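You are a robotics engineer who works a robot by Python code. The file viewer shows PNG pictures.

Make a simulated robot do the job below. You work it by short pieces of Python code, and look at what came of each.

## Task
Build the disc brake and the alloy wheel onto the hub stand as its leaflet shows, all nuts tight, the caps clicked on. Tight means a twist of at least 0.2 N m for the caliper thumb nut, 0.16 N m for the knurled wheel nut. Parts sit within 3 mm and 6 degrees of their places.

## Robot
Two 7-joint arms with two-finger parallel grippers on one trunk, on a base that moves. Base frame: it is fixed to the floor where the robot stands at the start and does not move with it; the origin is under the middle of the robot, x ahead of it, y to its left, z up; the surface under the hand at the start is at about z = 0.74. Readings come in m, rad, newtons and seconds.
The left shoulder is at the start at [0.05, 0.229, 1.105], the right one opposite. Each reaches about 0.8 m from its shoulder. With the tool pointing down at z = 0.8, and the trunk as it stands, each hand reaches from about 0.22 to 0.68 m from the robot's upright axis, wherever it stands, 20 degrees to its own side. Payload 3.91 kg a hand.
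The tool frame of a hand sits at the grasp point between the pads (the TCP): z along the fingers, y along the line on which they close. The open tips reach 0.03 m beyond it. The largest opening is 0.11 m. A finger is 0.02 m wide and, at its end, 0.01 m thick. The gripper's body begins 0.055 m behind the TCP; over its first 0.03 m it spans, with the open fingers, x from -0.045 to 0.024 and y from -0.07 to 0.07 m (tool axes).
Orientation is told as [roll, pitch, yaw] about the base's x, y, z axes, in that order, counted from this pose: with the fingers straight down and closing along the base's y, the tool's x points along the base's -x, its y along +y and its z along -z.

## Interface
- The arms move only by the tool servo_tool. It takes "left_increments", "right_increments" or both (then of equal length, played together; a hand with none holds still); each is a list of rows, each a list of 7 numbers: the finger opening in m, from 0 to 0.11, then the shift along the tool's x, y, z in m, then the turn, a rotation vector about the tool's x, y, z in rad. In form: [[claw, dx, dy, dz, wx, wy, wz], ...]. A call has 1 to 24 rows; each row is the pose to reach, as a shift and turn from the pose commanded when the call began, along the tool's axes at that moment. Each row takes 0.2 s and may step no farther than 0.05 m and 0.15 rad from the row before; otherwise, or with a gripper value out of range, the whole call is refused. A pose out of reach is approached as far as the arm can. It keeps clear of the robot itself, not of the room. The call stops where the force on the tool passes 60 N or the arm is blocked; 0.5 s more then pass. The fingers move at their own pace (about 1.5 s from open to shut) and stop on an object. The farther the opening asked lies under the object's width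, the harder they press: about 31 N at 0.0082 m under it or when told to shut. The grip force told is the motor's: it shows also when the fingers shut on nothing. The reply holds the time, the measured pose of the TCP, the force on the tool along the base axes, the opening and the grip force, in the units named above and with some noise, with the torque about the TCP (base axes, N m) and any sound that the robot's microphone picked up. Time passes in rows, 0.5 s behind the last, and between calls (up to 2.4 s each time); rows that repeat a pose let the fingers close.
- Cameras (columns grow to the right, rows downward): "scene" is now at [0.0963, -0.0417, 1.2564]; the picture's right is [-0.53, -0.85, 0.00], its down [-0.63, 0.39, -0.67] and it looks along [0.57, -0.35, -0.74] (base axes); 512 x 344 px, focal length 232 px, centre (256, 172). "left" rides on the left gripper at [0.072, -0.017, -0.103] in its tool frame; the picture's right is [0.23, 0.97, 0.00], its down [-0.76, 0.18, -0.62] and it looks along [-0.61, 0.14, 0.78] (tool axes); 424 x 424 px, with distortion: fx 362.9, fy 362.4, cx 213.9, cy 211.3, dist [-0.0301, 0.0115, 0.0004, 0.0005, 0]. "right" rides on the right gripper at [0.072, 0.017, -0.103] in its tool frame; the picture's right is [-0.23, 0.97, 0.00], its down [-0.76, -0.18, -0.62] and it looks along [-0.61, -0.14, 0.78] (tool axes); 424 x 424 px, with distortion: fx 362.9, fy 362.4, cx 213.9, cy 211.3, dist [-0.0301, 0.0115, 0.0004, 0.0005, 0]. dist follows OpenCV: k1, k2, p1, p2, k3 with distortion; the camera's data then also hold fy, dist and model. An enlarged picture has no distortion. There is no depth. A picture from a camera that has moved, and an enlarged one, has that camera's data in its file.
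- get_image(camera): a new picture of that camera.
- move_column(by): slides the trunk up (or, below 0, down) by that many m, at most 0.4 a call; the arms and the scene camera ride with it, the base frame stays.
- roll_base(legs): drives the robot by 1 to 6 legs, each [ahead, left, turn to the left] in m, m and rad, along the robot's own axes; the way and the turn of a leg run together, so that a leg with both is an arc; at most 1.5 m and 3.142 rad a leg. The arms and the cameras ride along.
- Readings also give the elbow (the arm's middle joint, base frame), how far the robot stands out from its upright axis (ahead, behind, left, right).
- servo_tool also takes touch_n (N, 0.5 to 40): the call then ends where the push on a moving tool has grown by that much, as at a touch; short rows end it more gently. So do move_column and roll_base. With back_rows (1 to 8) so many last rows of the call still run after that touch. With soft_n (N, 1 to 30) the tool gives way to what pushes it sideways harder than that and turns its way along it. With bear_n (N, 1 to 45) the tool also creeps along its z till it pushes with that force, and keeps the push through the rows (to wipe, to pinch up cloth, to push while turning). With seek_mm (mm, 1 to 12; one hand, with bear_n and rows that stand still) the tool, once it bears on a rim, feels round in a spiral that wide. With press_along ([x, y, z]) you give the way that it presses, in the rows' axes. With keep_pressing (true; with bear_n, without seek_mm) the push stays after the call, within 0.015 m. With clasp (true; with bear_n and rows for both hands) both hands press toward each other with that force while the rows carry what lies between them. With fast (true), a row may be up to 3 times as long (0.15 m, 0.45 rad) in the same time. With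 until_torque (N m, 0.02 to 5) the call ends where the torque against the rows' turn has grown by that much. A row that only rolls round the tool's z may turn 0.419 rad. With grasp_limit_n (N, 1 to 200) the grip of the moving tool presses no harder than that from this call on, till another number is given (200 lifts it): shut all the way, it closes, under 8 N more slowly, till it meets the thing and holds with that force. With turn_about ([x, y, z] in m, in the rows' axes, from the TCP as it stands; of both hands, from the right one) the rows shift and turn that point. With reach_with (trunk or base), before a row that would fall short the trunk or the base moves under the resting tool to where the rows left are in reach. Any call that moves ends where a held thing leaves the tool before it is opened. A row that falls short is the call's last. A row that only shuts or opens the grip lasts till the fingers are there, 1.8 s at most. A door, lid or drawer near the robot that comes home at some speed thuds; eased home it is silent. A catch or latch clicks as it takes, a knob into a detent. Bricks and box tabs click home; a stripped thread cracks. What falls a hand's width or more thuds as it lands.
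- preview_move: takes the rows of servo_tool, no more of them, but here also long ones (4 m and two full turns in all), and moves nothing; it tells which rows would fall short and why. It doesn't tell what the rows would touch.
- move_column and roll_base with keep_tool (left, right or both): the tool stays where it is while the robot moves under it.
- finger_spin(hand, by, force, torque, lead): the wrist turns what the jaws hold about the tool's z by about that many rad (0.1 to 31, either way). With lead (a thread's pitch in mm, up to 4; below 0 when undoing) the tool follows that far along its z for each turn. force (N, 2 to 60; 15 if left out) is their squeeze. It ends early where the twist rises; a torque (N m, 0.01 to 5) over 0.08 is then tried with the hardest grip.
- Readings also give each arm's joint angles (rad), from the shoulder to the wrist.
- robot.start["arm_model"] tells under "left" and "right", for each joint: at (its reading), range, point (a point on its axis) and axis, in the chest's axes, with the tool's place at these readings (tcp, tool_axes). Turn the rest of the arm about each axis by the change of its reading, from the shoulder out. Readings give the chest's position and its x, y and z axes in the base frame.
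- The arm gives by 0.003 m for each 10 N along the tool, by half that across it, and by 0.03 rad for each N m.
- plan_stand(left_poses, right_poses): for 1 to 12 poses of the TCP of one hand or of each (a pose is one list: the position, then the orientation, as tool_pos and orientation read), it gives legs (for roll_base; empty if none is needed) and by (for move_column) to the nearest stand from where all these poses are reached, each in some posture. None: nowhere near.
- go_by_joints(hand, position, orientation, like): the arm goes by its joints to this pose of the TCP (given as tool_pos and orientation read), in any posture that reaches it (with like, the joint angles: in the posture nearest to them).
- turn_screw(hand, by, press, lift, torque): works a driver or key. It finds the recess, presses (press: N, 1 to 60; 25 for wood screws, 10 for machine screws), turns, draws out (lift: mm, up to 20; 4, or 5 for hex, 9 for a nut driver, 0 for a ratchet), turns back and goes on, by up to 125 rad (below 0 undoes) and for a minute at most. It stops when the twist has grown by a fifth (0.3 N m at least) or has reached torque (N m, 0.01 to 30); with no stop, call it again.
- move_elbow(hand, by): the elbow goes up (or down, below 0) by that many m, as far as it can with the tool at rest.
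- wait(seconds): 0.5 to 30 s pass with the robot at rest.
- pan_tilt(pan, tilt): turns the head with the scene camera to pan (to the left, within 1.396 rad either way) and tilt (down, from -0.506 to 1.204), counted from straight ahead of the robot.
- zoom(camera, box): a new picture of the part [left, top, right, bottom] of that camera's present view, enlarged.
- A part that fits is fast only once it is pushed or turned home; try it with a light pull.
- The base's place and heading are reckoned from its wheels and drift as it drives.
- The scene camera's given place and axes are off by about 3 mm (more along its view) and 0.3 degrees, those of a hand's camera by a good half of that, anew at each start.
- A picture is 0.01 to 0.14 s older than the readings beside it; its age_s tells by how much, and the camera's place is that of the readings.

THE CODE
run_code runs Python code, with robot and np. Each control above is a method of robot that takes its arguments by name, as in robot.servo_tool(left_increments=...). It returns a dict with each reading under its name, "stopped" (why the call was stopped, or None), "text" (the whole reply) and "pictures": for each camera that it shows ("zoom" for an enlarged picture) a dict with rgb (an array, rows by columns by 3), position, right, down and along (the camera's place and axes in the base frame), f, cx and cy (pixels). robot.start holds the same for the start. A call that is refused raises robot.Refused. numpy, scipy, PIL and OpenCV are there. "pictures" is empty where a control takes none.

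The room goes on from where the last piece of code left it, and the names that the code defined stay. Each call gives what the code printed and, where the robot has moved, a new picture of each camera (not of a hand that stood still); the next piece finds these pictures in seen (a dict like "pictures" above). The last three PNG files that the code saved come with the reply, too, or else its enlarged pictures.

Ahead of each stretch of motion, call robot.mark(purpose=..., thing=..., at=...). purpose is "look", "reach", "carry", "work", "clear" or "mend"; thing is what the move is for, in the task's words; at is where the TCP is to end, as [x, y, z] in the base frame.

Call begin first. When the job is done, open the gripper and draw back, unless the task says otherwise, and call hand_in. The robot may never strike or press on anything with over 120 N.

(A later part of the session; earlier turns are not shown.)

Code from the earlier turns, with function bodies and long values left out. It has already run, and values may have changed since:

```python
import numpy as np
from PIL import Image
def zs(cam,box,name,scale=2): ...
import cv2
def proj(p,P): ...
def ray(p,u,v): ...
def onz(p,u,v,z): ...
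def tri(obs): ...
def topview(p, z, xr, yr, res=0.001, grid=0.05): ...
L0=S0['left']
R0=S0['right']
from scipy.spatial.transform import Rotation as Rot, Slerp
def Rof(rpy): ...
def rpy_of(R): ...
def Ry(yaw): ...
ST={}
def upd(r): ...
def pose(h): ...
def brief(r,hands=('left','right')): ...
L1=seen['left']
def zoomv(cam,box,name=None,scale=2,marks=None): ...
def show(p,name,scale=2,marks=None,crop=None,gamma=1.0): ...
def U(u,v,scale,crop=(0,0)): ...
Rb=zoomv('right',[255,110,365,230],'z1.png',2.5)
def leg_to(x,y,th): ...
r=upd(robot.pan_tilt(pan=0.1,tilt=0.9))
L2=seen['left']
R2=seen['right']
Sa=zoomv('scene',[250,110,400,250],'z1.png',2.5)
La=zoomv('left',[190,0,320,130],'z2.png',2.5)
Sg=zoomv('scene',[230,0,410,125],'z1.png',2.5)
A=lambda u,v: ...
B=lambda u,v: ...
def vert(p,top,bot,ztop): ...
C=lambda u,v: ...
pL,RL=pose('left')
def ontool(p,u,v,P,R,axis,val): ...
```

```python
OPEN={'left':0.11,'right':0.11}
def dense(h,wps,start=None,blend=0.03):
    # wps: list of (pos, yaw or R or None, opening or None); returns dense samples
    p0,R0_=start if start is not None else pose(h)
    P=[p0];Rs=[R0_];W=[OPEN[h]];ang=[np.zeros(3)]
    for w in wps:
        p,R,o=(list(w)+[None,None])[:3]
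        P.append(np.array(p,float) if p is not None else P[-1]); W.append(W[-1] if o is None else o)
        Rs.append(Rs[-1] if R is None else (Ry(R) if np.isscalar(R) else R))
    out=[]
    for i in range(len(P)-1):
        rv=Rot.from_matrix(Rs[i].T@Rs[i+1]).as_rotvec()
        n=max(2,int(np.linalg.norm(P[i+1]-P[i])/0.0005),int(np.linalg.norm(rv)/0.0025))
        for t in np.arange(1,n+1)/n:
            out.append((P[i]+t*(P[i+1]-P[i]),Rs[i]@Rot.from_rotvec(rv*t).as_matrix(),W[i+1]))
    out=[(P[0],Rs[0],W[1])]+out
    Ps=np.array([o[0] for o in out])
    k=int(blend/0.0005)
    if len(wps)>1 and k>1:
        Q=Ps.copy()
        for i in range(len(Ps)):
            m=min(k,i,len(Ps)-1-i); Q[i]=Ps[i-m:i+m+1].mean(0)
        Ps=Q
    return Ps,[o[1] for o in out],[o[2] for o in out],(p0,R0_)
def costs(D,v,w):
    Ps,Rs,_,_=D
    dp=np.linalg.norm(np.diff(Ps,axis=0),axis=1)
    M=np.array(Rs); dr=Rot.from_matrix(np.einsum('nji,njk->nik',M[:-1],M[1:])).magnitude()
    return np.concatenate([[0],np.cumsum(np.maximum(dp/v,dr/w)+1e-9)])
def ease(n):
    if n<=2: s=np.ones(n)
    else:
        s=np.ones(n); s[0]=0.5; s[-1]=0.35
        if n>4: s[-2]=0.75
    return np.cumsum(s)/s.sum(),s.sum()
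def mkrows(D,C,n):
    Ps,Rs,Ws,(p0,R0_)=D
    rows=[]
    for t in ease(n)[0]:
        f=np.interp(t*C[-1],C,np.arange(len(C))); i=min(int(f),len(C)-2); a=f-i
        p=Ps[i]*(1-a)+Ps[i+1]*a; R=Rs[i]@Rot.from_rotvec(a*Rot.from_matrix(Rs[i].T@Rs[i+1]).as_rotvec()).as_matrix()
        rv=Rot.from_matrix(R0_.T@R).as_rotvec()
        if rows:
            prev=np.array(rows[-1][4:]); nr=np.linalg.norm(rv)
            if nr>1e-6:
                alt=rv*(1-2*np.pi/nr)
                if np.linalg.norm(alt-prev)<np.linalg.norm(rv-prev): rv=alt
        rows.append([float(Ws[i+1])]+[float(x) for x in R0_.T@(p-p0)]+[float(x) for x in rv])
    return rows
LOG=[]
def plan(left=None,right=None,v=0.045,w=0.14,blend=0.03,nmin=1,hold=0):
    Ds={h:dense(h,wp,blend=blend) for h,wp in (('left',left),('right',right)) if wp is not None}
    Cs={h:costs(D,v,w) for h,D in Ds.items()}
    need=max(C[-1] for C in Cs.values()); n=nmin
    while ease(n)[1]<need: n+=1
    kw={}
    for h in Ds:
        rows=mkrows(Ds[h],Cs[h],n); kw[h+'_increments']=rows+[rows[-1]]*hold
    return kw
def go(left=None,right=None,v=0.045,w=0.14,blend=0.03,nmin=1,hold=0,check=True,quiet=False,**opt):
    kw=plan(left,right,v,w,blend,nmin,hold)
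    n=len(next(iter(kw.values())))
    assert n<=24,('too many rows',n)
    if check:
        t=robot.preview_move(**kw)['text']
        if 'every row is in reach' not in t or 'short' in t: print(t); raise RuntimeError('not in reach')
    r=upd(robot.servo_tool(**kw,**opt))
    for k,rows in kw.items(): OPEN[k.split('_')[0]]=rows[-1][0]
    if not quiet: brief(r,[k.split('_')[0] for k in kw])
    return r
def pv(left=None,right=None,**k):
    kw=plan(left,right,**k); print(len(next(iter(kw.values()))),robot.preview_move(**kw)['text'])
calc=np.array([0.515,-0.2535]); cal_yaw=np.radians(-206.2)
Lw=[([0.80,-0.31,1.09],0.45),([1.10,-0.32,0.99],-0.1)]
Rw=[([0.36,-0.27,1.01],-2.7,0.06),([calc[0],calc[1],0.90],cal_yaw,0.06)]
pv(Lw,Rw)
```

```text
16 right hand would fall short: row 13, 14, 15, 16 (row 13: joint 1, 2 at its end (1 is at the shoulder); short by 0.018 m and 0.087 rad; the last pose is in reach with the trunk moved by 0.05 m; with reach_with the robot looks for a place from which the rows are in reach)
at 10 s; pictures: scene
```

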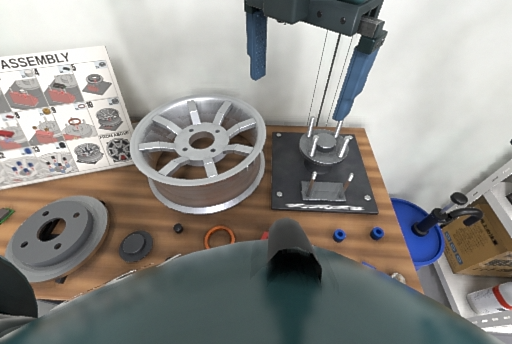

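```python
from scipy.optimize import least_squares
AM=robot.start['arm_model']
def fk(h,q,chest=None):
    m=AM[h]; R=np.eye(3); t=np.zeros(3); pts=[]
    for i in range(7):
        a=np.array(m['axis'][i]); a=a/np.linalg.norm(a); p=np.array(m['point'][i])
        pts.append(R@p+t)
        Ri=Rot.from_rotvec(a*(q[i]-m['at'][i])).as_matrix()
        t=R@(p-Ri@p)+t; R=R@Ri
    P=R@np.array(m['tcp'])+t; Rt=R@np.array(m['tool_axes']).T
    cp,CR=chest if chest is not None else (np.array(ST['chest position']),np.array(ST['chest axes']).T)
    return cp+CR@P,CR@Rt,[cp+CR@x for x in pts]
def chest_at(x,y,th,z=1.105): return np.array([x,y,z]),Rot.from_euler('z',th).as_matrix()
def ik(h,P,R,q0,elbow_z=None,chest=None):
    rg=np.array(AM[h]['range'])
    def f(q):
        p,Rt,pts=fk(h,q,chest)
        e=[(p-P)*100,Rot.from_matrix(Rt@R.T).as_rotvec()*30,(q-q0)*0.003]
        if elbow_z is not None: e.append([(pts[3][2]-elbow_z)*3])
        return np.concatenate(e)
    s=least_squares(f,np.clip(q0,rg[:,0]+1e-3,rg[:,1]-1e-3),bounds=(rg[:,0],rg[:,1]),max_nfev=60)
    p,Rt,pts=fk(h,s.x,chest)
    return s.x,np.linalg.norm(p-P),Rot.from_matrix(Rt@R.T).magnitude(),pts[3]
for h in('left','right'):
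    p,R,pts=fk(h,ST[h+'_joint angles']); print(h,p.round(4),ST[h+'_tool_pos'],rpy_of(R).round(3),pts[3].round(3))
def scan(h,P,yaw,q0,zs_=(0.95,1.0,1.05,1.1,1.15,1.2,1.25),chest=None):
    print(h,P,round(yaw,2))
    for ez in zs_:
        q,e,er,el=ik(h,np.array(P),Ry(yaw),np.array(q0),ez,chest)
        print('   ',ez,q.round(2),round(e,4),round(er,3),el.round(3))
q0=[1.0,0.6,1.2,2.0,0.5,1.5,0.0]
scan('right',[0.515,-0.2535,0.90],cal_yaw,ST['right_joint angles'])
scan('right',[0.515,-0.2535,0.815],cal_yaw,ST['right_joint angles'])
scan('right',[0.402,-0.395,0.94],np.radians(-183.6),ST['right_joint angles'])
scan('left',[0.515,-0.2535,0.815],np.radians(-26),ST['left_joint angles'])
```

```text
left [ 0.5248 -0.3315  1.1189] [0.5247, -0.3309, 1.1195] [-0.005 -0.004  0.823] [ 0.82  -0.284  1.316]
right [ 0.1918 -0.2799  1.0735] [0.1912, -0.279, 1.0739] [ 0.000e+00  1.000e-03 -1.676e+00] [ 0.066 -0.008  1.247]
right [0.515, -0.2535, 0.9] -3.6
    0.95 [-1.15  2.57  1.18  2.38 -1.44  1.12  0.49] 0.0532 0.101 [ 0.163 -0.24   1.208]
    1.0 [-1.15  2.57  1.18  2.38 -1.44  1.12  0.49] 0.0532 0.101 [ 0.163 -0.24   1.208]
    1.05 [-1.15  2.57  1.18  2.38 -1.44  1.12  0.49] 0.0532 0.101 [ 0.163 -0.24   1.208]
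    1.1 [-1.15  2.57  1.18  2.38 -1.44  1.12  0.49] 0.0532 0.101 [ 0.163 -0.24   1.208]
    1.15 [-1.15  2.57  1.18  2.38 -1.44  1.12  0.49] 0.0532 0.101 [ 0.163 -0.24   1.208]
    1.2 [-1.15  2.57  1.18  2.38 -1.44  1.12  0.49] 0.0532 0.101 [ 0.163 -0.24   1.208]
    1.25 [-1.15  2.57  1.18  2.38 -1.44  1.12  0.49] 0.0532 0.101 [ 0.163 -0.24   1.208]
right [0.515, -0.2535, 0.815] -3.6
    0.95 [-1.15  2.57  0.9   2.39 -1.65  0.89  0.51] 0.0841 0.138 [ 0.16  -0.241  1.203]
    1.0 [-1.15  2.57  0.9   2.39 -1.65  0.89  0.51] 0.0841 0.138 [ 0.16  -0.241  1.203]
    1.05 [-1.15  2.57  0.9   2.39 -1.65  0.89  0.51] 0.0841 0.138 [ 0.16  -0.241  1.203]
    1.1 [-1.15  2.57  0.9   2.39 -1.65  0.89  0.51] 0.0841 0.138 [ 0.16  -0.241  1.203]
    1.15 [-1.15  2.57  0.9   2.39 -1.65  0.89  0.51] 0.0841 0.138 [ 0.16  -0.241  1.203]
    1.2 [-1.15  2.57  0.9   2.39 -1.65  0.89  0.51] 0.0841 0.138 [ 0.16  -0.241  1.203]
    1.25 [-1.15  2.57  0.9   2.39 -1.65  0.89  0.51] 0.0841 0.138 [ 0.16  -0.241  1.203]
right [0.402, -0.395, 0.94] -3.2
    0.95 [-1.15  2.55  1.14  1.88 -1.29  1.3  -0.44] 0.0001 0.0 [ 0.158 -0.237  1.206]
    1.0 [-1.15  2.55  1.14  1.88 -1.29  1.3  -0.44] 0.0 0.0 [ 0.158 -0.237  1.206]
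    1.05 [-1.15  2.55  1.14  1.88 -1.29  1.3  -0.44] 0.0 0.0 [ 0.158 -0.237  1.206]
    1.1 [-1.15  2.55  1.14  1.88 -1.29  1.3  -0.44] 0.0 0.0 [ 0.158 -0.237  1.206]
    1.15 [-1.15  2.55  1.14  1.88 -1.29  1.3  -0.44] 0.0 0.0 [ 0.158 -0.237  1.206]
    1.2 [-1.15  2.55  1.14  1.88 -1.29  1.3  -0.44] 0.0 0.0 [ 0.158 -0.237  1.206]
    1.25 [-1.11  2.57  1.08  1.88 -1.25  1.25 -0.46] 0.0001 0.0 [ 0.162 -0.236  1.217]
left [0.515, -0.2535, 0.815] -0.45
    0.95 [ 1.04  0.17 -1.48  2.02 -2.05  1.79 -0.15] 0.0 0.0 [ 0.801 -0.326  0.95 ]
    1.0 [ 1.23  0.17 -1.63  2.02 -1.93  1.61 -0.07] 0.0 0.0 [ 0.8   -0.349  1.   ]
    1.05 [ 1.41  0.15 -1.78  2.02 -1.82  1.44 -0.01] 0.0 0.0 [ 0.792 -0.363  1.05 ]
    1.1 [ 1.58  0.1  -1.92  2.02 -1.72  1.26  0.02] 0.0 0.0 [ 0.777 -0.367  1.1  ]
    1.15 [ 1.75  0.03 -2.05  2.02 -1.61  1.07  0.04] 0.0 0.0 [ 0.755 -0.361  1.15 ]
    1.2 [ 1.92 -0.08 -2.18  2.02 -1.49  0.86  0.04] 0.0 0.0 [ 0.725 -0.344  1.2  ]
    1.25 [ 2.13 -0.24 -2.32  2.02 -1.27  0.6  -0.04] 0.0 0.0 [ 0.681 -0.306  1.25 ]
at 10 s; pictures: none, as the robot has not moved
```

```python
best=[]
rng=np.random.default_rng(0)
rg=np.array(AM['right']['range'])
for i in range(30):
    q0=rng.uniform(rg[:,0],rg[:,1])
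    q,e,er,el=ik('right',np.array([0.515,-0.2535,0.90]),Ry(cal_yaw),q0,1.12)
    if e<1e-3 and er<1e-2: best.append(tuple(q.round(1)))
print(set(best))
```

```text
{(np.float64(2.6), np.float64(-0.2), np.float64(-2.4), np.float64(2.2), np.float64(2.7), np.float64(-0.4), np.float64(3.0)), (np.float64(1.6), np.float64(0.4), np.float64(-1.7), np.float64(2.2), np.float64(-1.6), np.float64(1.5), np.float64(0.7)), (np.float64(1.6), np.float64(0.4), np.float64(-1.7), np.float64(2.2), np.float64(1.6), np.float64(-1.5), np.float64(-2.5))}
at 10 s; pictures: none, as the robot has not moved
```

```python
qg,e,er,el=ik('right',np.array([0.515,-0.2535,0.91]),Ry(cal_yaw),np.array([1.6,0.4,-1.7,2.2,-1.6,1.5,0.7]),1.12)
qs=np.array(ST['right_joint angles'])
for t in np.linspace(0,1,9):
    p,R,pts=fk('right',qs+t*(qg-qs)); print(round(t,2),p.round(3),R[:,2].round(2),pts[3].round(3))
VIEWS=[]
def keep(tag,h,p=None):
    p=p or robot.get_image(camera=h)['pictures'][h]
    return p
robot.mark(purpose='reach',thing='inner brake pad',at=[1.10,-0.32,0.99])
r=go(left=Lw)
print(r['left_elbow'],r['chest position'])
```

```text
0.0 [ 0.192 -0.28   1.074] [ 0.  0. -1.] [ 0.066 -0.008  1.247]
0.12 [ 0.176 -0.27   1.036] [ 0.15 -0.03 -0.99] [0.043 0.015 1.187]
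0.25 [ 0.194 -0.275  0.995] [ 0.3  -0.04 -0.95] [0.032 0.01  1.122]
0.38 [ 0.242 -0.289  0.963] [ 0.42 -0.02 -0.91] [ 0.034 -0.022  1.066]
0.5 [ 0.31  -0.303  0.946] [ 0.48  0.03 -0.87] [ 0.048 -0.075  1.028]
0.62 [ 0.385 -0.305  0.941] [ 0.47  0.1  -0.88] [ 0.075 -0.14   1.015]
0.75 [ 0.452 -0.292  0.938] [ 0.38  0.14 -0.91] [ 0.113 -0.205  1.029]
0.88 [ 0.498 -0.271  0.929] [ 0.22  0.11 -0.97] [ 0.162 -0.258  1.066]
1.0 [ 0.515 -0.253  0.91 ] [-0.  0. -1.] [ 0.218 -0.292  1.12 ]
t 13.2 stopped: None
  left p [ 1.0984 -0.3202  0.9895] o [-0.005 -0.004 -0.101] F [-0.6, 0.1, 0.1] T [-0.01, -0.04, -0.01] w 0.11 gf 0.0 q [ 2.03  1.83 -1.69  1.81 -1.61  1.91 -1.58]
  > left joints allow a turn about the tool's z of: [1.396, -4.538]
[1.1066, -0.0365, 1.0765] [0.5732, 0.0194, 1.1067]
at 13 s; pictures: scene, left
```

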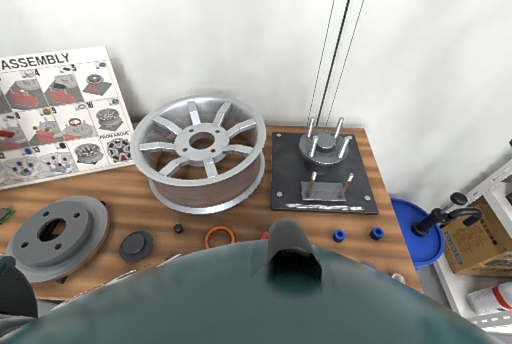

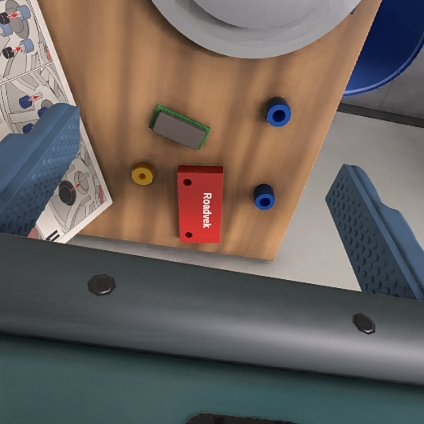

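```python
print([onz(R2,u,v,z).round(3) for (u,v) in ((100,135),(42,10)) for z in (0.0,0.1)])
L3=seen['left']; L3z=zoomv('left',[115,85,305,255])
S3=zoomv('scene',[270,110,385,220])
robot.mark(purpose='reach',thing='caliper body',at=[0.515,-0.2535,0.91])
r=upd(robot.go_by_joints(hand='right',position=[0.515,-0.2535,0.91],orientation=[0,0,float(cal_yaw+2*np.pi)],like=[float(x) for x in qg])); brief(r)
print(r['right_elbow'],r['chest position'])
```

```text
[array([-0.361, -0.631,  0.   ]), array([-0.312, -0.595,  0.1  ]), array([-0.317, -0.223,  0.   ]), array([-0.272, -0.221,  0.1  ])]
t 17.2 stopped: None
  left p [ 1.0981 -0.3206  0.9896] o [-0.005 -0.006 -0.1  ] F [-0.1, 0.4, 0.1] T [0.03, -0.01, 0.0] w 0.11 gf 0.0 q [ 2.03  1.83 -1.69  1.81 -1.61  1.92 -1.58]
  right p [ 0.516  -0.2538  0.9106] o [ 4.000e-03 -2.000e-03  2.688e+00] F [-0.4, -0.2, 0.8] T [-0.04, 0.0, 0.01] w 0.1099 gf 0.0 q [ 1.61  0.37 -1.62  2.24 -1.57  1.52  0.65]
[0.2164, -0.2957, 1.1157] [0.5734, 0.0194, 1.1062]
at 17 s; pictures: scene, right, 042_zoom.png, 043_zoom.png
```

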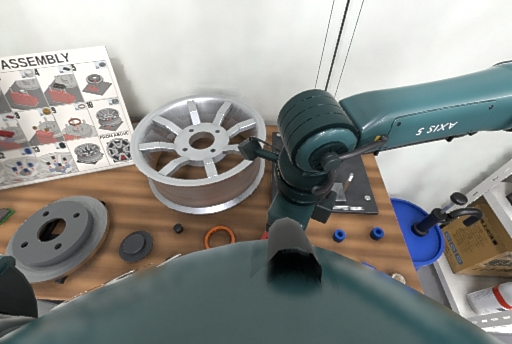

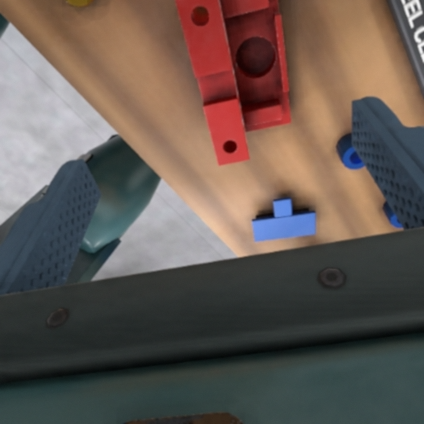

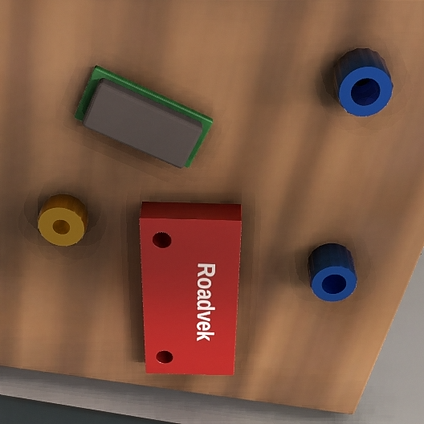

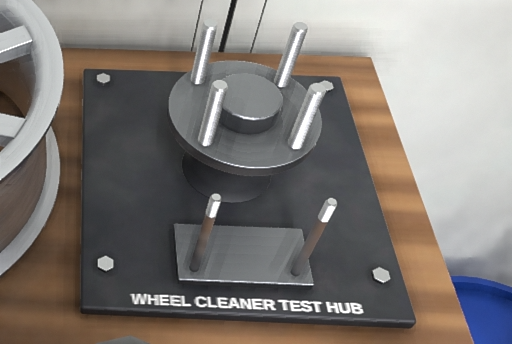

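```python
def snap_pic(h,box,name=None,scale=2.5,gamma=1.0):
    z=robot.zoom(camera=h,box=[int(round(b)) for b in box]); p=z['pictures']['zoom']
    if h!='scene':
        if h+'_tool_pos' in z: p['P'],p['R']=np.array(z[h+'_tool_pos']),Rof(z[h+'_orientation'])
        else: p['P'],p['R']=pose(h)
    p['cam']=h
    if name: show(p,name,scale,gamma=gamma)
    return p
z=robot.zoom(camera='right',box=[150,0,320,170]); print(z.keys())
Rc1=snap_pic('right',[150,0,320,170],'z1.png',gamma=0.7)
print({a:b for a,b in Rc1.items() if a!='rgb'})
print(Rc1['R'].T@(Rc1['position']-Rc1['P']), Rc1['R'].T@Rc1['right'],Rc1['R'].T@Rc1['along'])
Rf=snap_pic('right',[0,60,424,330],'z2.png',2.5)
```

```text
dict_keys(['stopped', 'text', '2.46 times; it has an f, cx and cy of its own', 'pictures'])
{'position': array([ 0.5751, -0.2996,  1.0129]), 'right': array([-0.6301, -0.7765,  0.0047]), 'down': array([-0.6045,  0.4943,  0.6248]), 'along': array([-0.4875,  0.3908, -0.7808]), 'f': 891.0, 'cx': 159.6, 'cy': 525.4, 'age_s': 0.048, 'P': array([ 0.516 , -0.2538,  0.9106]), 'R': array([[ 0.89887682, -0.43818702, -0.00355053],
       [-0.43819684, -0.89887493, -0.00271912],
       [-0.002     ,  0.00399998, -0.99999   ]]), 'cam': 'right'}
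[ 0.07298844  0.01568082 -0.10238428] [-2.26131837e-01  9.74096822e-01 -3.51371036e-04] [-0.60788817 -0.14078734  0.78146044]
at 17 s; pictures: z1.png, z2.png
```

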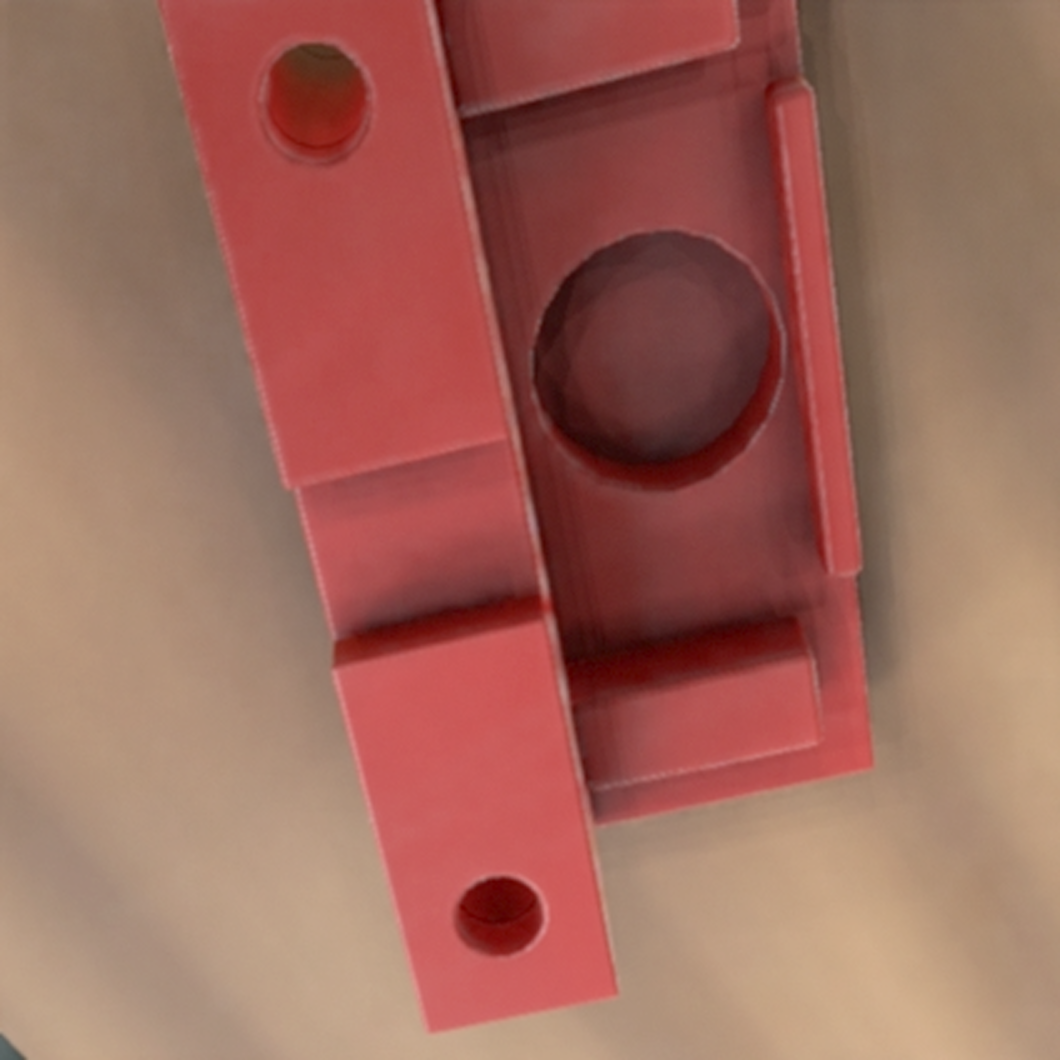

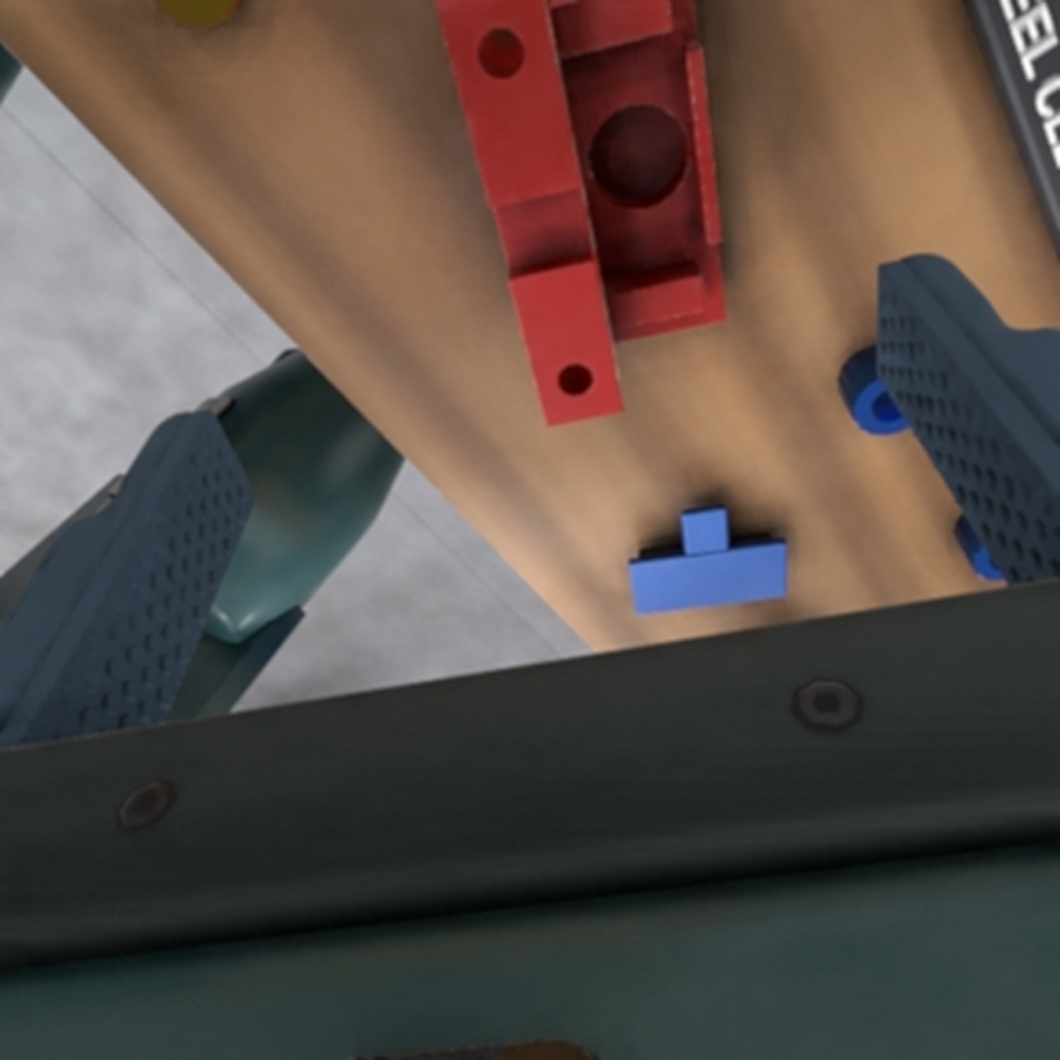

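```python
def camintool(p,P,rpy):
    R=Rof(rpy); C=np.array([p['right'],p['down'],p['along']]).T
    return (R.T@(np.array(p['position'])-np.array(P))).round(4), Rot.from_matrix(R.T@C).as_rotvec().round(4)
print('L0',camintool(L0,robot.start['left_tool_pos'],robot.start['left_orientation']))
print('L1',camintool(L1,[0.3526,-0.0124,1.1183],[-0.003,-0.004,2.508]))
print('L2',camintool(L2,[0.5247,-0.3309,1.1195],[-0.002,-0.004,0.825]))
print('L3',camintool(L3,[1.0984,-0.3202,0.9895],[-0.005,-0.004,-0.101]))
print('R0',camintool(R0,robot.start['right_tool_pos'],robot.start['right_orientation']))
print('R2',camintool(R2,[0.1912,-0.279,1.0739],[0,-0.001,-1.677]))
print('R3',camintool(Rc1,ST['right_tool_pos'],ST['right_orientation']))
g=robot.get_image(camera='right'); print(g.keys(),g['text'],g['pictures']['right']['position'])
for h in('left','right'):
    p,R,pts=fk(h,ST[h+'_joint angles']); print(h,p.round(4),ST[h+'_tool_pos'],rpy_of(R).round(3),ST[h+'_orientation'])
A=lambda u,v:(Rc1,*U(u,v,2.5)); B=lambda u,v:(La,*U(u,v,2.5))
CAL={}
for n,a,b in [('h+',A(316,102),B(264,649)),('h-',A(500,917),B(821,617)),('end_out',A(429,1033),B(904,689)),('end_in',A(618,992),B(916,533)),('notch+out',A(286,489),B(477,710)),('notch-out',A(333,668),B(603,703)),('notch-in',A(553,617),B(606,553)),
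   ('bore',A(657,360),B(521,357)),('basecorner',A(873,767),B(886,197)),('lug-out',A(818,742),B(821,277)),('lug-in',A(811,660),B(749,282)),('lug+in',A(739,44),B(313,307)),('lip+',A(812,92),B(357,248)),('lip-',A(861,570),B(697,228))]:
    X,res=tri([a,b]); CAL[n]=X; print(n,X.round(4),res)
c=(CAL['h+']+CAL['h-'])/2; e=CAL['h+']-CAL['h-']; print(c,np.linalg.norm(e),np.degrees(np.arctan2(e[1],e[0])))
e[2]=0;e/=np.linalg.norm(e); nrm=np.array([e[1],-e[0],0])
for n,X in CAL.items(): print(n,np.round([(X-c)@e,(X-c)@nrm,(X-c)[2]],4))
```

```text
L0 (array([ 0.0711, -0.0173, -0.1059]), array([-0.5653, -0.4506,  1.2883]))
L1 (array([ 0.0731, -0.0156, -0.1046]), array([-0.5676, -0.4505,  1.2886]))
L2 (array([ 0.0724, -0.0169, -0.1047]), array([-0.5646, -0.4514,  1.2871]))
L3 (array([ 0.0689, -0.0168, -0.1033]), array([-0.566 , -0.4486,  1.2871]))
R0 (array([ 0.072 ,  0.0177, -0.101 ]), array([-0.4773, -0.6032,  1.7238]))
R2 (array([ 0.073 ,  0.018 , -0.1018]), array([-0.477 , -0.6027,  1.724 ]))
R3 (array([ 0.073 ,  0.0157, -0.1024]), array([-0.4796, -0.603 ,  1.7224]))
dict_keys(['stopped', 'text', 'taken', 'pictures']) taken [ 0.5751 -0.2996  1.0129]
left [ 1.0985 -0.3192  0.9895] [1.0981, -0.3206, 0.9896] [-0.004 -0.004 -0.098] [-0.005, -0.006, -0.1]
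right [ 0.514  -0.2526  0.9109] [0.516, -0.2538, 0.9106] [ 4.000e-03 -2.000e-03  2.688e+00] [0.004, -0.002, 2.688]
h+ [ 0.5504 -0.2718  0.8094] [0.0005 0.0005]
h- [ 0.4802 -0.2365  0.8061] [0.001 0.001]
end_out [ 0.4736 -0.2215  0.8058] [0.0014 0.0014]
end_in [ 0.4643 -0.2404  0.8048] [0.0011 0.0011]
notch+out [ 0.5281 -0.249   0.8082] [0.0006 0.0006]
notch-out [ 0.512  -0.2408  0.8069] [0.0009 0.0009]
notch-in [ 0.503  -0.2603  0.8083] [0.0011 0.0011]
bore [ 0.5038 -0.2778  0.7663] [0.0009 0.0009]
basecorner [ 0.4493 -0.2712  0.7654] [0.0008 0.0008]
lug-out [ 0.462  -0.2693  0.7775] [0.0008 0.0008]
lug-in [ 0.4711 -0.274   0.7786] [0.0008 0.0008]
lug+in [ 0.5258 -0.3012  0.7795] [0.0004 0.0004]
lip+ [ 0.5172 -0.3042  0.7758] [0.0006 0.0006]
lip- [ 0.4747 -0.2832  0.7753] [0.0009 0.0009]
[ 0.51527195 -0.25415885  0.80775416] 0.07861044992846797 -26.656403401292035
h+ [0.0393 0.     0.0016]
h- [-0.0393  0.     -0.0016]
end_out [-0.0519 -0.0105 -0.002 ]
end_in [-0.0517  0.0105 -0.0029]
notch+out [ 0.0091 -0.0104  0.0004]
notch-out [-0.0089 -0.0105 -0.0009]
notch-in [-0.0082  0.011   0.0005]
bore [ 0.0003  0.0263 -0.0414]
basecorner [-0.0513  0.0448 -0.0424]
lug-out [-0.0408  0.0375 -0.0303]
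lug-in [-0.0306  0.0376 -0.0291]
lug+in [ 0.0305  0.0373 -0.0282]
lip+ [ 0.0242  0.0439 -0.0319]
lip- [-0.0233  0.0442 -0.0325]
at 17 s; pictures: none, as the robot has not moved
```

```python
CN={'left':np.array([0.072,-0.017,-0.103]),'right':np.array([0.072,0.017,-0.103])}
def camtcp(p):  # TCP as implied by the camera's place
    return np.array(p['position'])-p['R']@CN[p['cam']]
def snap_edges(p,pts3,search=4,pol=0,closed=False,sig=1.0,chan=None):
    # returns edge pixel points, normals and strengths near the projected curve
    im=p['rgb'].astype(np.float32)
    if chan is not None: im=(im@np.array(chan,np.float32))[...,None]
    im=cv2.GaussianBlur(im,(0,0),sig).reshape(im.shape)
    uv=proj(p,pts3)
    t=(np.roll(uv,-1,0)-np.roll(uv,1,0)) if closed else np.gradient(uv,axis=0)
    t/=np.linalg.norm(t,axis=1)[:,None]+1e-12; n=np.stack([t[:,1],-t[:,0]],1)
    if closed and np.mean(np.sum((uv-uv.mean(0))*n,1))<0: n=-n
    s=np.arange(-search-1,search+1.01,0.25)
    X=(uv[:,None,:]+s[None,:,None]*n[:,None,:]).astype(np.float32)
    prof=np.stack([cv2.remap(np.ascontiguousarray(im[...,c]),X[...,0],X[...,1],cv2.INTER_CUBIC,borderMode=cv2.BORDER_REPLICATE) for c in range(im.shape[2])],-1)
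    d=prof[:,4:]-prof[:,:-4]; ss=s[2:-2]
    g=np.linalg.norm(d,axis=2) if pol==0 else pol*d.sum(2)
    k=np.argmax(g,1); st=g[np.arange(len(k)),k]
    ok=(k>0)&(k<len(ss)-1)&(uv[:,0]>2)&(uv[:,1]>2)&(uv[:,0]<im.shape[1]-3)&(uv[:,1]<im.shape[0]-3)
    return uv+ss[k][:,None]*n,n,st*ok
def circ(c,r,a0=0,a1=360,n=72):
    a=np.radians(np.linspace(a0,a1,n,endpoint=(a1-a0)<360)); return np.array(c)+r*np.stack([np.cos(a),np.sin(a),0*a],1)
def fitcirc(p,c,r,search=6,pol=0,arc=(0,360),fixr=False,chan=None,minst=4,it=3,pr=True):
    # horizontal circle at the height of c
    c=np.array(c,float)
    for i in range(it):
        E,n,st=snap_edges(p,circ(c,r,*arc),search if i==0 else max(2,search/2),pol,closed=(arc[1]-arc[0]>=360),chan=chan)
        ok=st>max(minst,0.25*np.median(st))
        Q=np.array([onz(p,u,v,c[2]) for u,v in E[ok]])
        f=lambda x:(np.linalg.norm(Q[:,:2]-x[:2],axis=1)-(r if fixr else x[2]))*1000
        s=least_squares(f,[c[0],c[1],r],loss='cauchy',f_scale=0.15,x_scale=1e-3); c[:2]=s.x[:2]
        if not fixr: r=s.x[2]
    if pr: print('circle',c.round(4),'d %.4f'%(2*r),'n',ok.sum(),'mad %.2fmm'%np.median(np.abs(s.fun)))
    return c,r
A=lambda u,v,z:onz(Rc1,*U(u,v,2.5),z)
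h1,r1=fitcirc(Rc1,A(316,102,0.808),0.0046); h2,r2=fitcirc(Rc1,A(500,917,0.808),0.0046)
c=(h1+h2)/2; e=h1-h2; ang=np.arctan2(e[1],e[0]); print(c,np.linalg.norm(e),np.degrees(ang))
off=Rc1['P']-camtcp(Rc1); print('reading minus camera-implied',off.round(4))
tgt=c+off*0.5+[0,0,0.005]
robot.mark(purpose='reach',thing='caliper body',at=[float(x) for x in tgt])
r=go(right=[([tgt[0],tgt[1],0.86],ang-np.pi,0.04),(tgt,ang-np.pi,0.04)],v=0.02,hold=0)
Rc2=snap_pic('right',[100,40,330,270],'z1.png',gamma=0.7)
print((Rc2['P']-camtcp(Rc2)).round(4))
```

```text
circle [ 0.5506 -0.2721  0.808 ] d 0.0083 n 69 mad 0.07mm
circle [ 0.4815 -0.238   0.808 ] d 0.0091 n 72 mad 0.03mm
[ 0.5160714  -0.25505603  0.808     ] 0.07705566043039376 -26.27578567513727
reading minus camera-implied [-0.0015 -0.0008  0.0006]
t 18.9 stopped: None
  right p [ 0.5122 -0.252   0.8299] o [0.035 0.003 2.676] F [-9.1, 7.4, 47.2] T [-0.84, 0.82, -0.22] w 0.0398 gf 0.2 q [ 1.46  0.35 -1.8   2.21 -1.84  1.44  0.68]
  > right joints allow a turn about the tool's z of: [2.443, -3.665]
[-0.0017  0.0018  0.0005]
at 19 s; pictures: scene, right, z1.png
```

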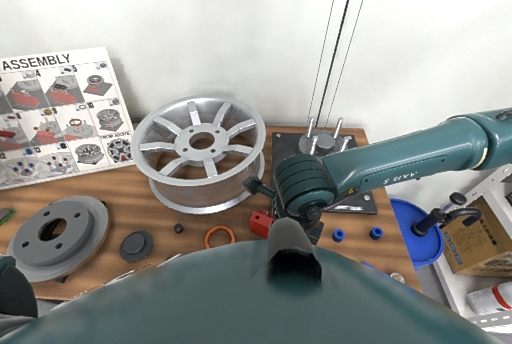

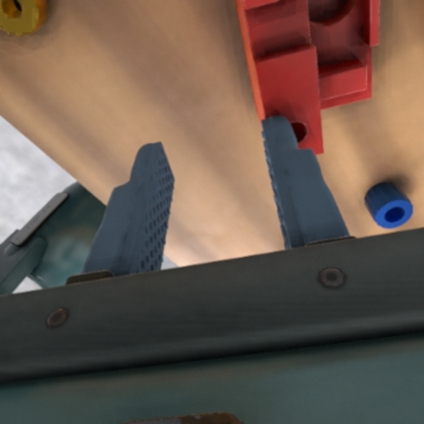

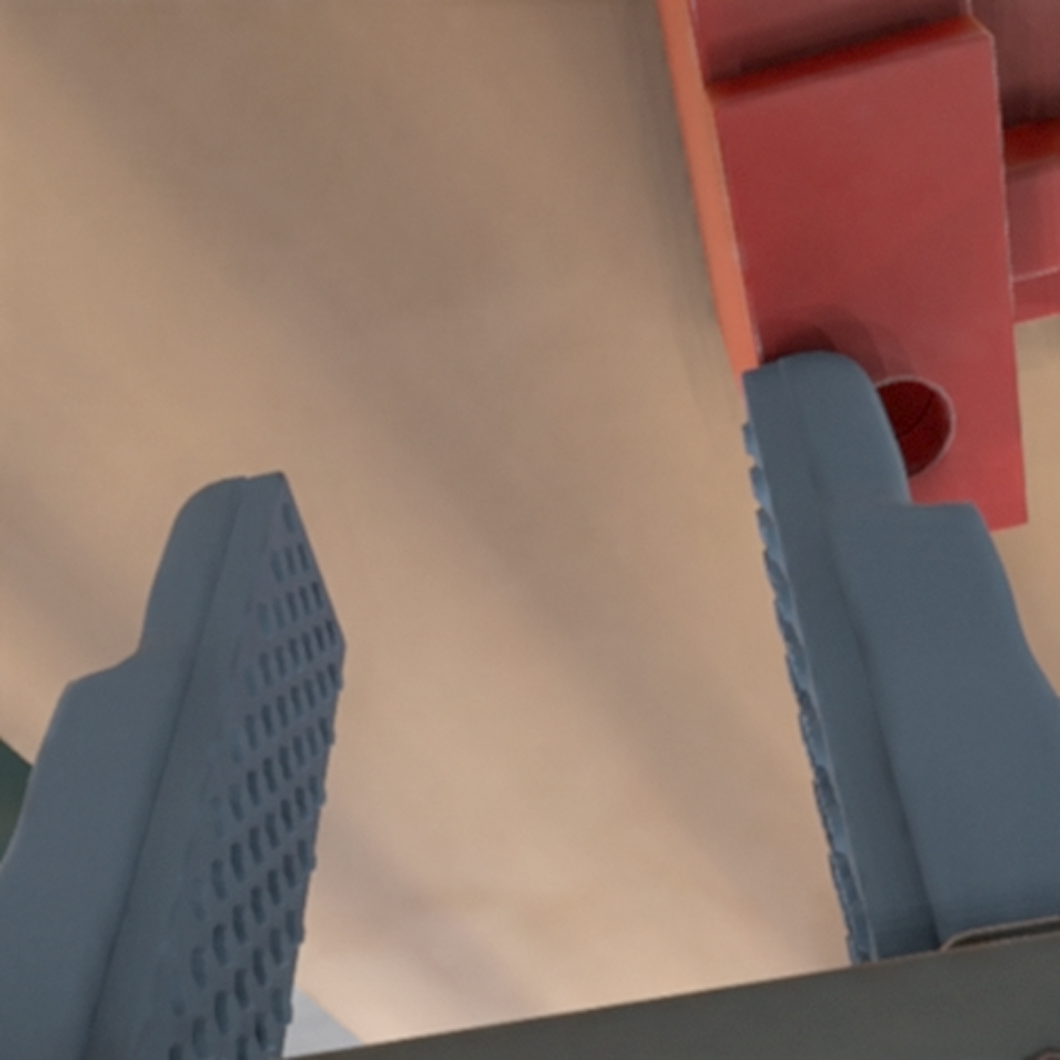

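```python
print(r['text'])
R4=seen['right']; print({a:b for a,b in R4.items() if a!='rgb'})
marks=[circ(h1,0.0045),circ(h2,0.0045),circ([0.5038,-0.2778,0.7663],0.012),circ(onz(L2,205,122,0.762),0.011),circ(onz(Sa,*U(733,757,2.5),0.772),0.011)]
show(R4,'z1.png',2.5,marks=marks,gamma=0.8)
Sx=zoomv('scene',[200,150,360,260],'z2.png',2.5,marks=marks+[[ST['right_tool_pos']]])
print(onz(R4,297,131,0.80),onz(R4,324,152,0.80),onz(R4,391,205,0.772),onz(R4,10,5,0.762),onz(L2,205,122,0.762))
```

```text
clock: 18.9
left_tool_pos: [1.0992, -0.3184, 0.9912]
left_orientation: [-0.008, -0.005, -0.1]
left_force: [-0.3, -0.7, -0.7]
left_torque: [-0.01, -0.02, -0.01]
left_grip_width: 0.11
left_gripper_force: 0.1
left_joint angles: [2.032, 1.827, -1.689, 1.813, -1.611, 1.909, -1.578]
left_elbow: [1.1072, -0.0356, 1.0754]
right_tool_pos: [0.5122, -0.252, 0.8299]
right_orientation: [0.035, 0.003, 2.676]
right_force: [-9.1, 7.4, 47.2]
right_torque: [-0.84, 0.82, -0.22]
right_grip_width: 0.0398
right_gripper_force: 0.2
right_joint angles: [1.456, 0.353, -1.796, 2.208, -1.845, 1.443, 0.677]
right_elbow: [0.2229, -0.2917, 1.0681]
right joints allow a turn about the tool's z of: [2.443, -3.665]
trunk travel left (down, up): [-0.325, 0.178]
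robot x, y, heading: [0.5753, 0.0163, -1.673]
stands out: [0.405, 0.295, 0.603, 0.38]
chest position: [0.5749, 0.0208, 1.1061]
chest axes: [[-0.1066, -0.9943, 0.003], [0.9943, -0.1066, 0.0006], [-0.0003, 0.0031, 1.0]]
head pan, tilt: [0.099, 0.899]
{'position': array([ 0.5719, -0.2979,  0.9331]), 'right': array([-0.6407, -0.7671,  0.0336]), 'down': array([-0.592 ,  0.5214,  0.6145]), 'along': array([-0.4889,  0.3739, -0.7882]), 'f': 362.9, 'cx': 213.9, 'cy': 211.3, 'fy': 362.4, 'dist': array([-0.0301,  0.0115,  0.0004,  0.0005,  0.    ]), 'model': 'radial', 'age_s': 0.047}
[ 0.49868917 -0.28601589  0.8       ] [ 0.48305446 -0.28959602  0.8       ] [ 0.40864029 -0.30033676  0.772     ] [ 0.60422592 -0.22281489  0.762     ] [ 0.6058003  -0.21732972  0.762     ]
at 19 s; pictures: z1.png, z2.png
```

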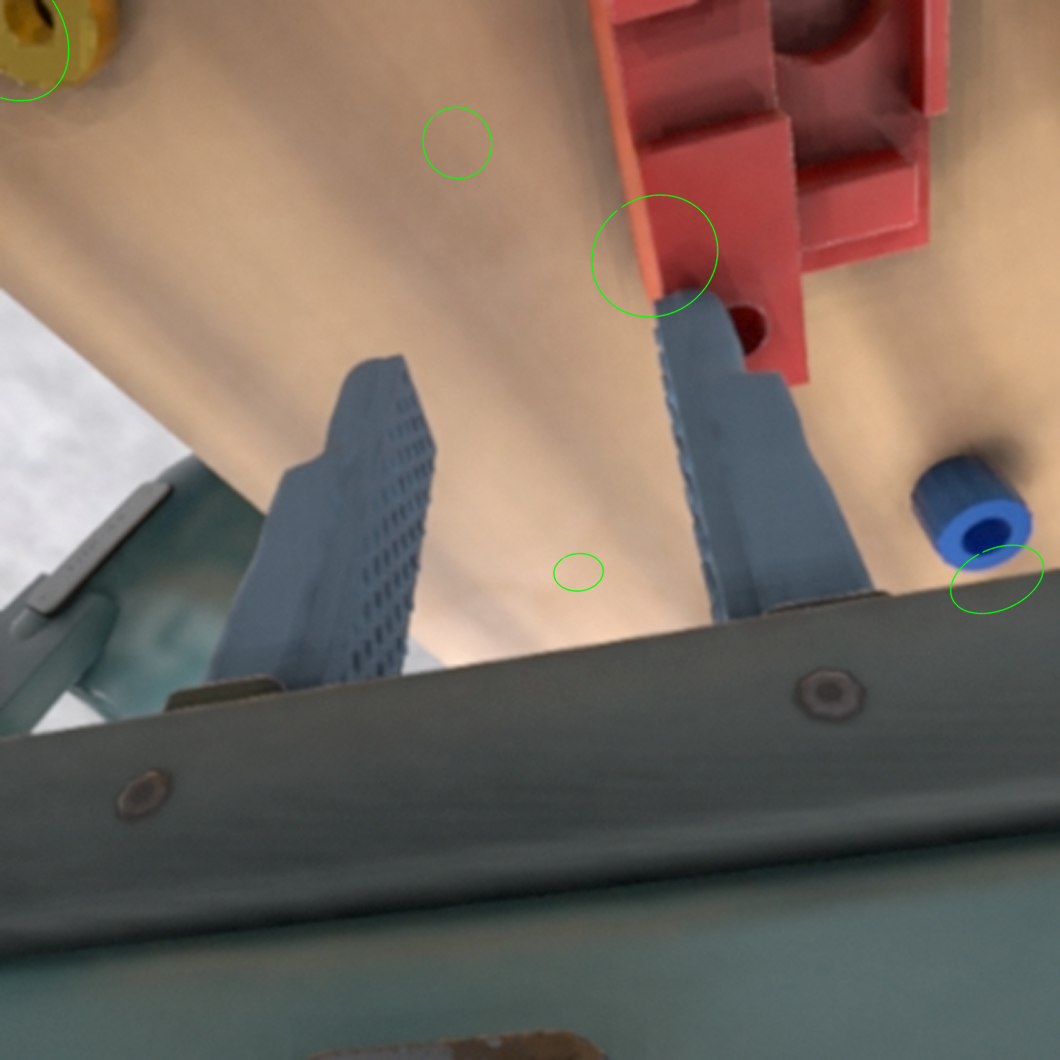

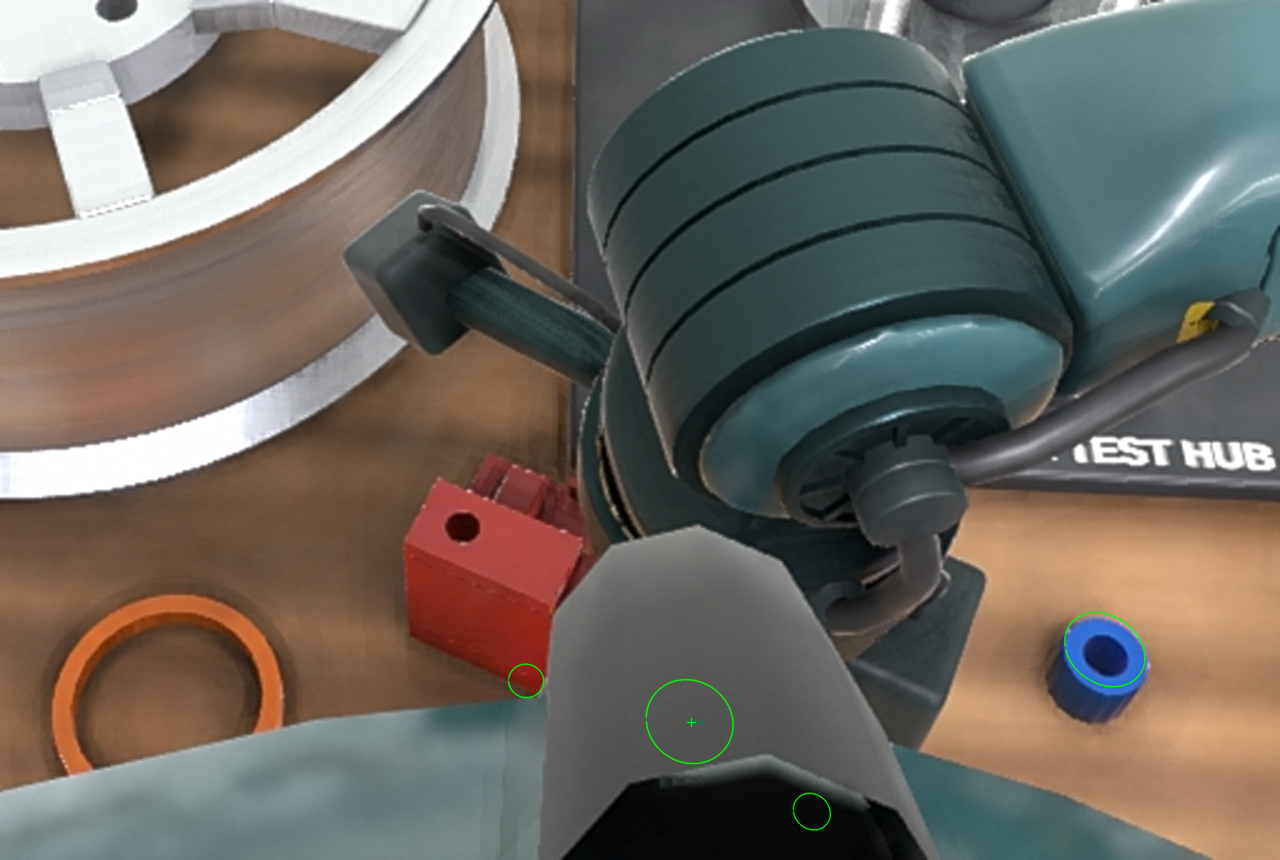

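```python
CMD={'left':None,'right':(tgt.copy(),Ry(ang-np.pi))}
def plan(left=None,right=None,v=0.045,w=0.14,blend=0.03,nmin=1,hold=0,cmd=False):
    Ds={h:dense(h,wp,blend=blend,start=(CMD[h] if cmd else None)) for h,wp in (('left',left),('right',right)) if wp is not None}
    Cs={h:costs(D,v,w) for h,D in Ds.items()}
    need=max(C[-1] for C in Cs.values()); n=nmin
    while ease(n)[1]<need: n+=1
    kw={}
    for h in Ds:
        rows=mkrows(Ds[h],Cs[h],n); kw[h+'_increments']=rows+[rows[-1]]*hold
    plan.ends={h:(D[0][-1],D[1][-1]) for h,D in Ds.items()}
    return kw
def go(left=None,right=None,v=0.045,w=0.14,blend=0.03,nmin=1,hold=0,check=True,quiet=False,cmd=False,**opt):
    kw=plan(left,right,v,w,blend,nmin,hold,cmd)
    n=len(next(iter(kw.values())))
    assert n<=24,('too many rows',n)
    if check:
        t=robot.preview_move(**kw)['text']
        if 'every row is in reach' not in t or 'short' in t: print(t); raise RuntimeError('not in reach')
    r=upd(robot.servo_tool(**kw,**opt))
    for k,rows in kw.items():
        h=k.split('_')[0]; OPEN[h]=rows[-1][0]
        CMD[h]=plan.ends[h] if not r['stopped'] else pose(h)
    if not quiet: brief(r,[k.split('_')[0] for k in kw])
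    return r
A=lambda u,v,z=0.80:onz(Rc2,*U(u,v,2.5),z)
hm=A(907,426); a1=A(993,40);a2=A(1027,522); a3=A(712,100)
e=a1-a2; ang2=np.arctan2(e[1],e[0]); print(hm,np.degrees(ang2),np.linalg.norm(e),np.linalg.norm(a1-a3))
c2=hm+0.039*np.array([np.cos(ang2),np.sin(ang2),0]); print(c2)
robot.mark(purpose='mend',thing='caliper body',at=[float(c2[0]),float(c2[1]),0.865])
r=go(right=[([tgt[0],tgt[1],0.865],None,0.045),([c2[0],c2[1],0.865],ang2-np.pi,0.045)],v=0.02,blend=0.012,cmd=True)
Rc3=snap_pic('right',[120,0,340,220],'z1.png',gamma=0.7)
print((Rc3['P']-camtcp(Rc3)).round(4))
```

```text
[ 0.4983758  -0.28590951  0.8       ] -25.806065487273305 0.04269359470879569 0.021546779070595
[ 0.53348643 -0.30288724  0.8       ]
t 20.6 stopped: None
  right p [ 0.5337 -0.3035  0.8638] o [0.    0.003 2.681] F [-0.5, -0.3, -0.2] T [-0.01, -0.04, 0.01] w 0.0449 gf 0.0 q [ 1.52  0.31 -1.7   2.03 -1.68  1.46  0.51]
  > right joints allow a turn about the tool's z of: [2.443, -3.491]
[-0.0002 -0.002   0.0019]
at 21 s; pictures: scene, right, z1.png
```

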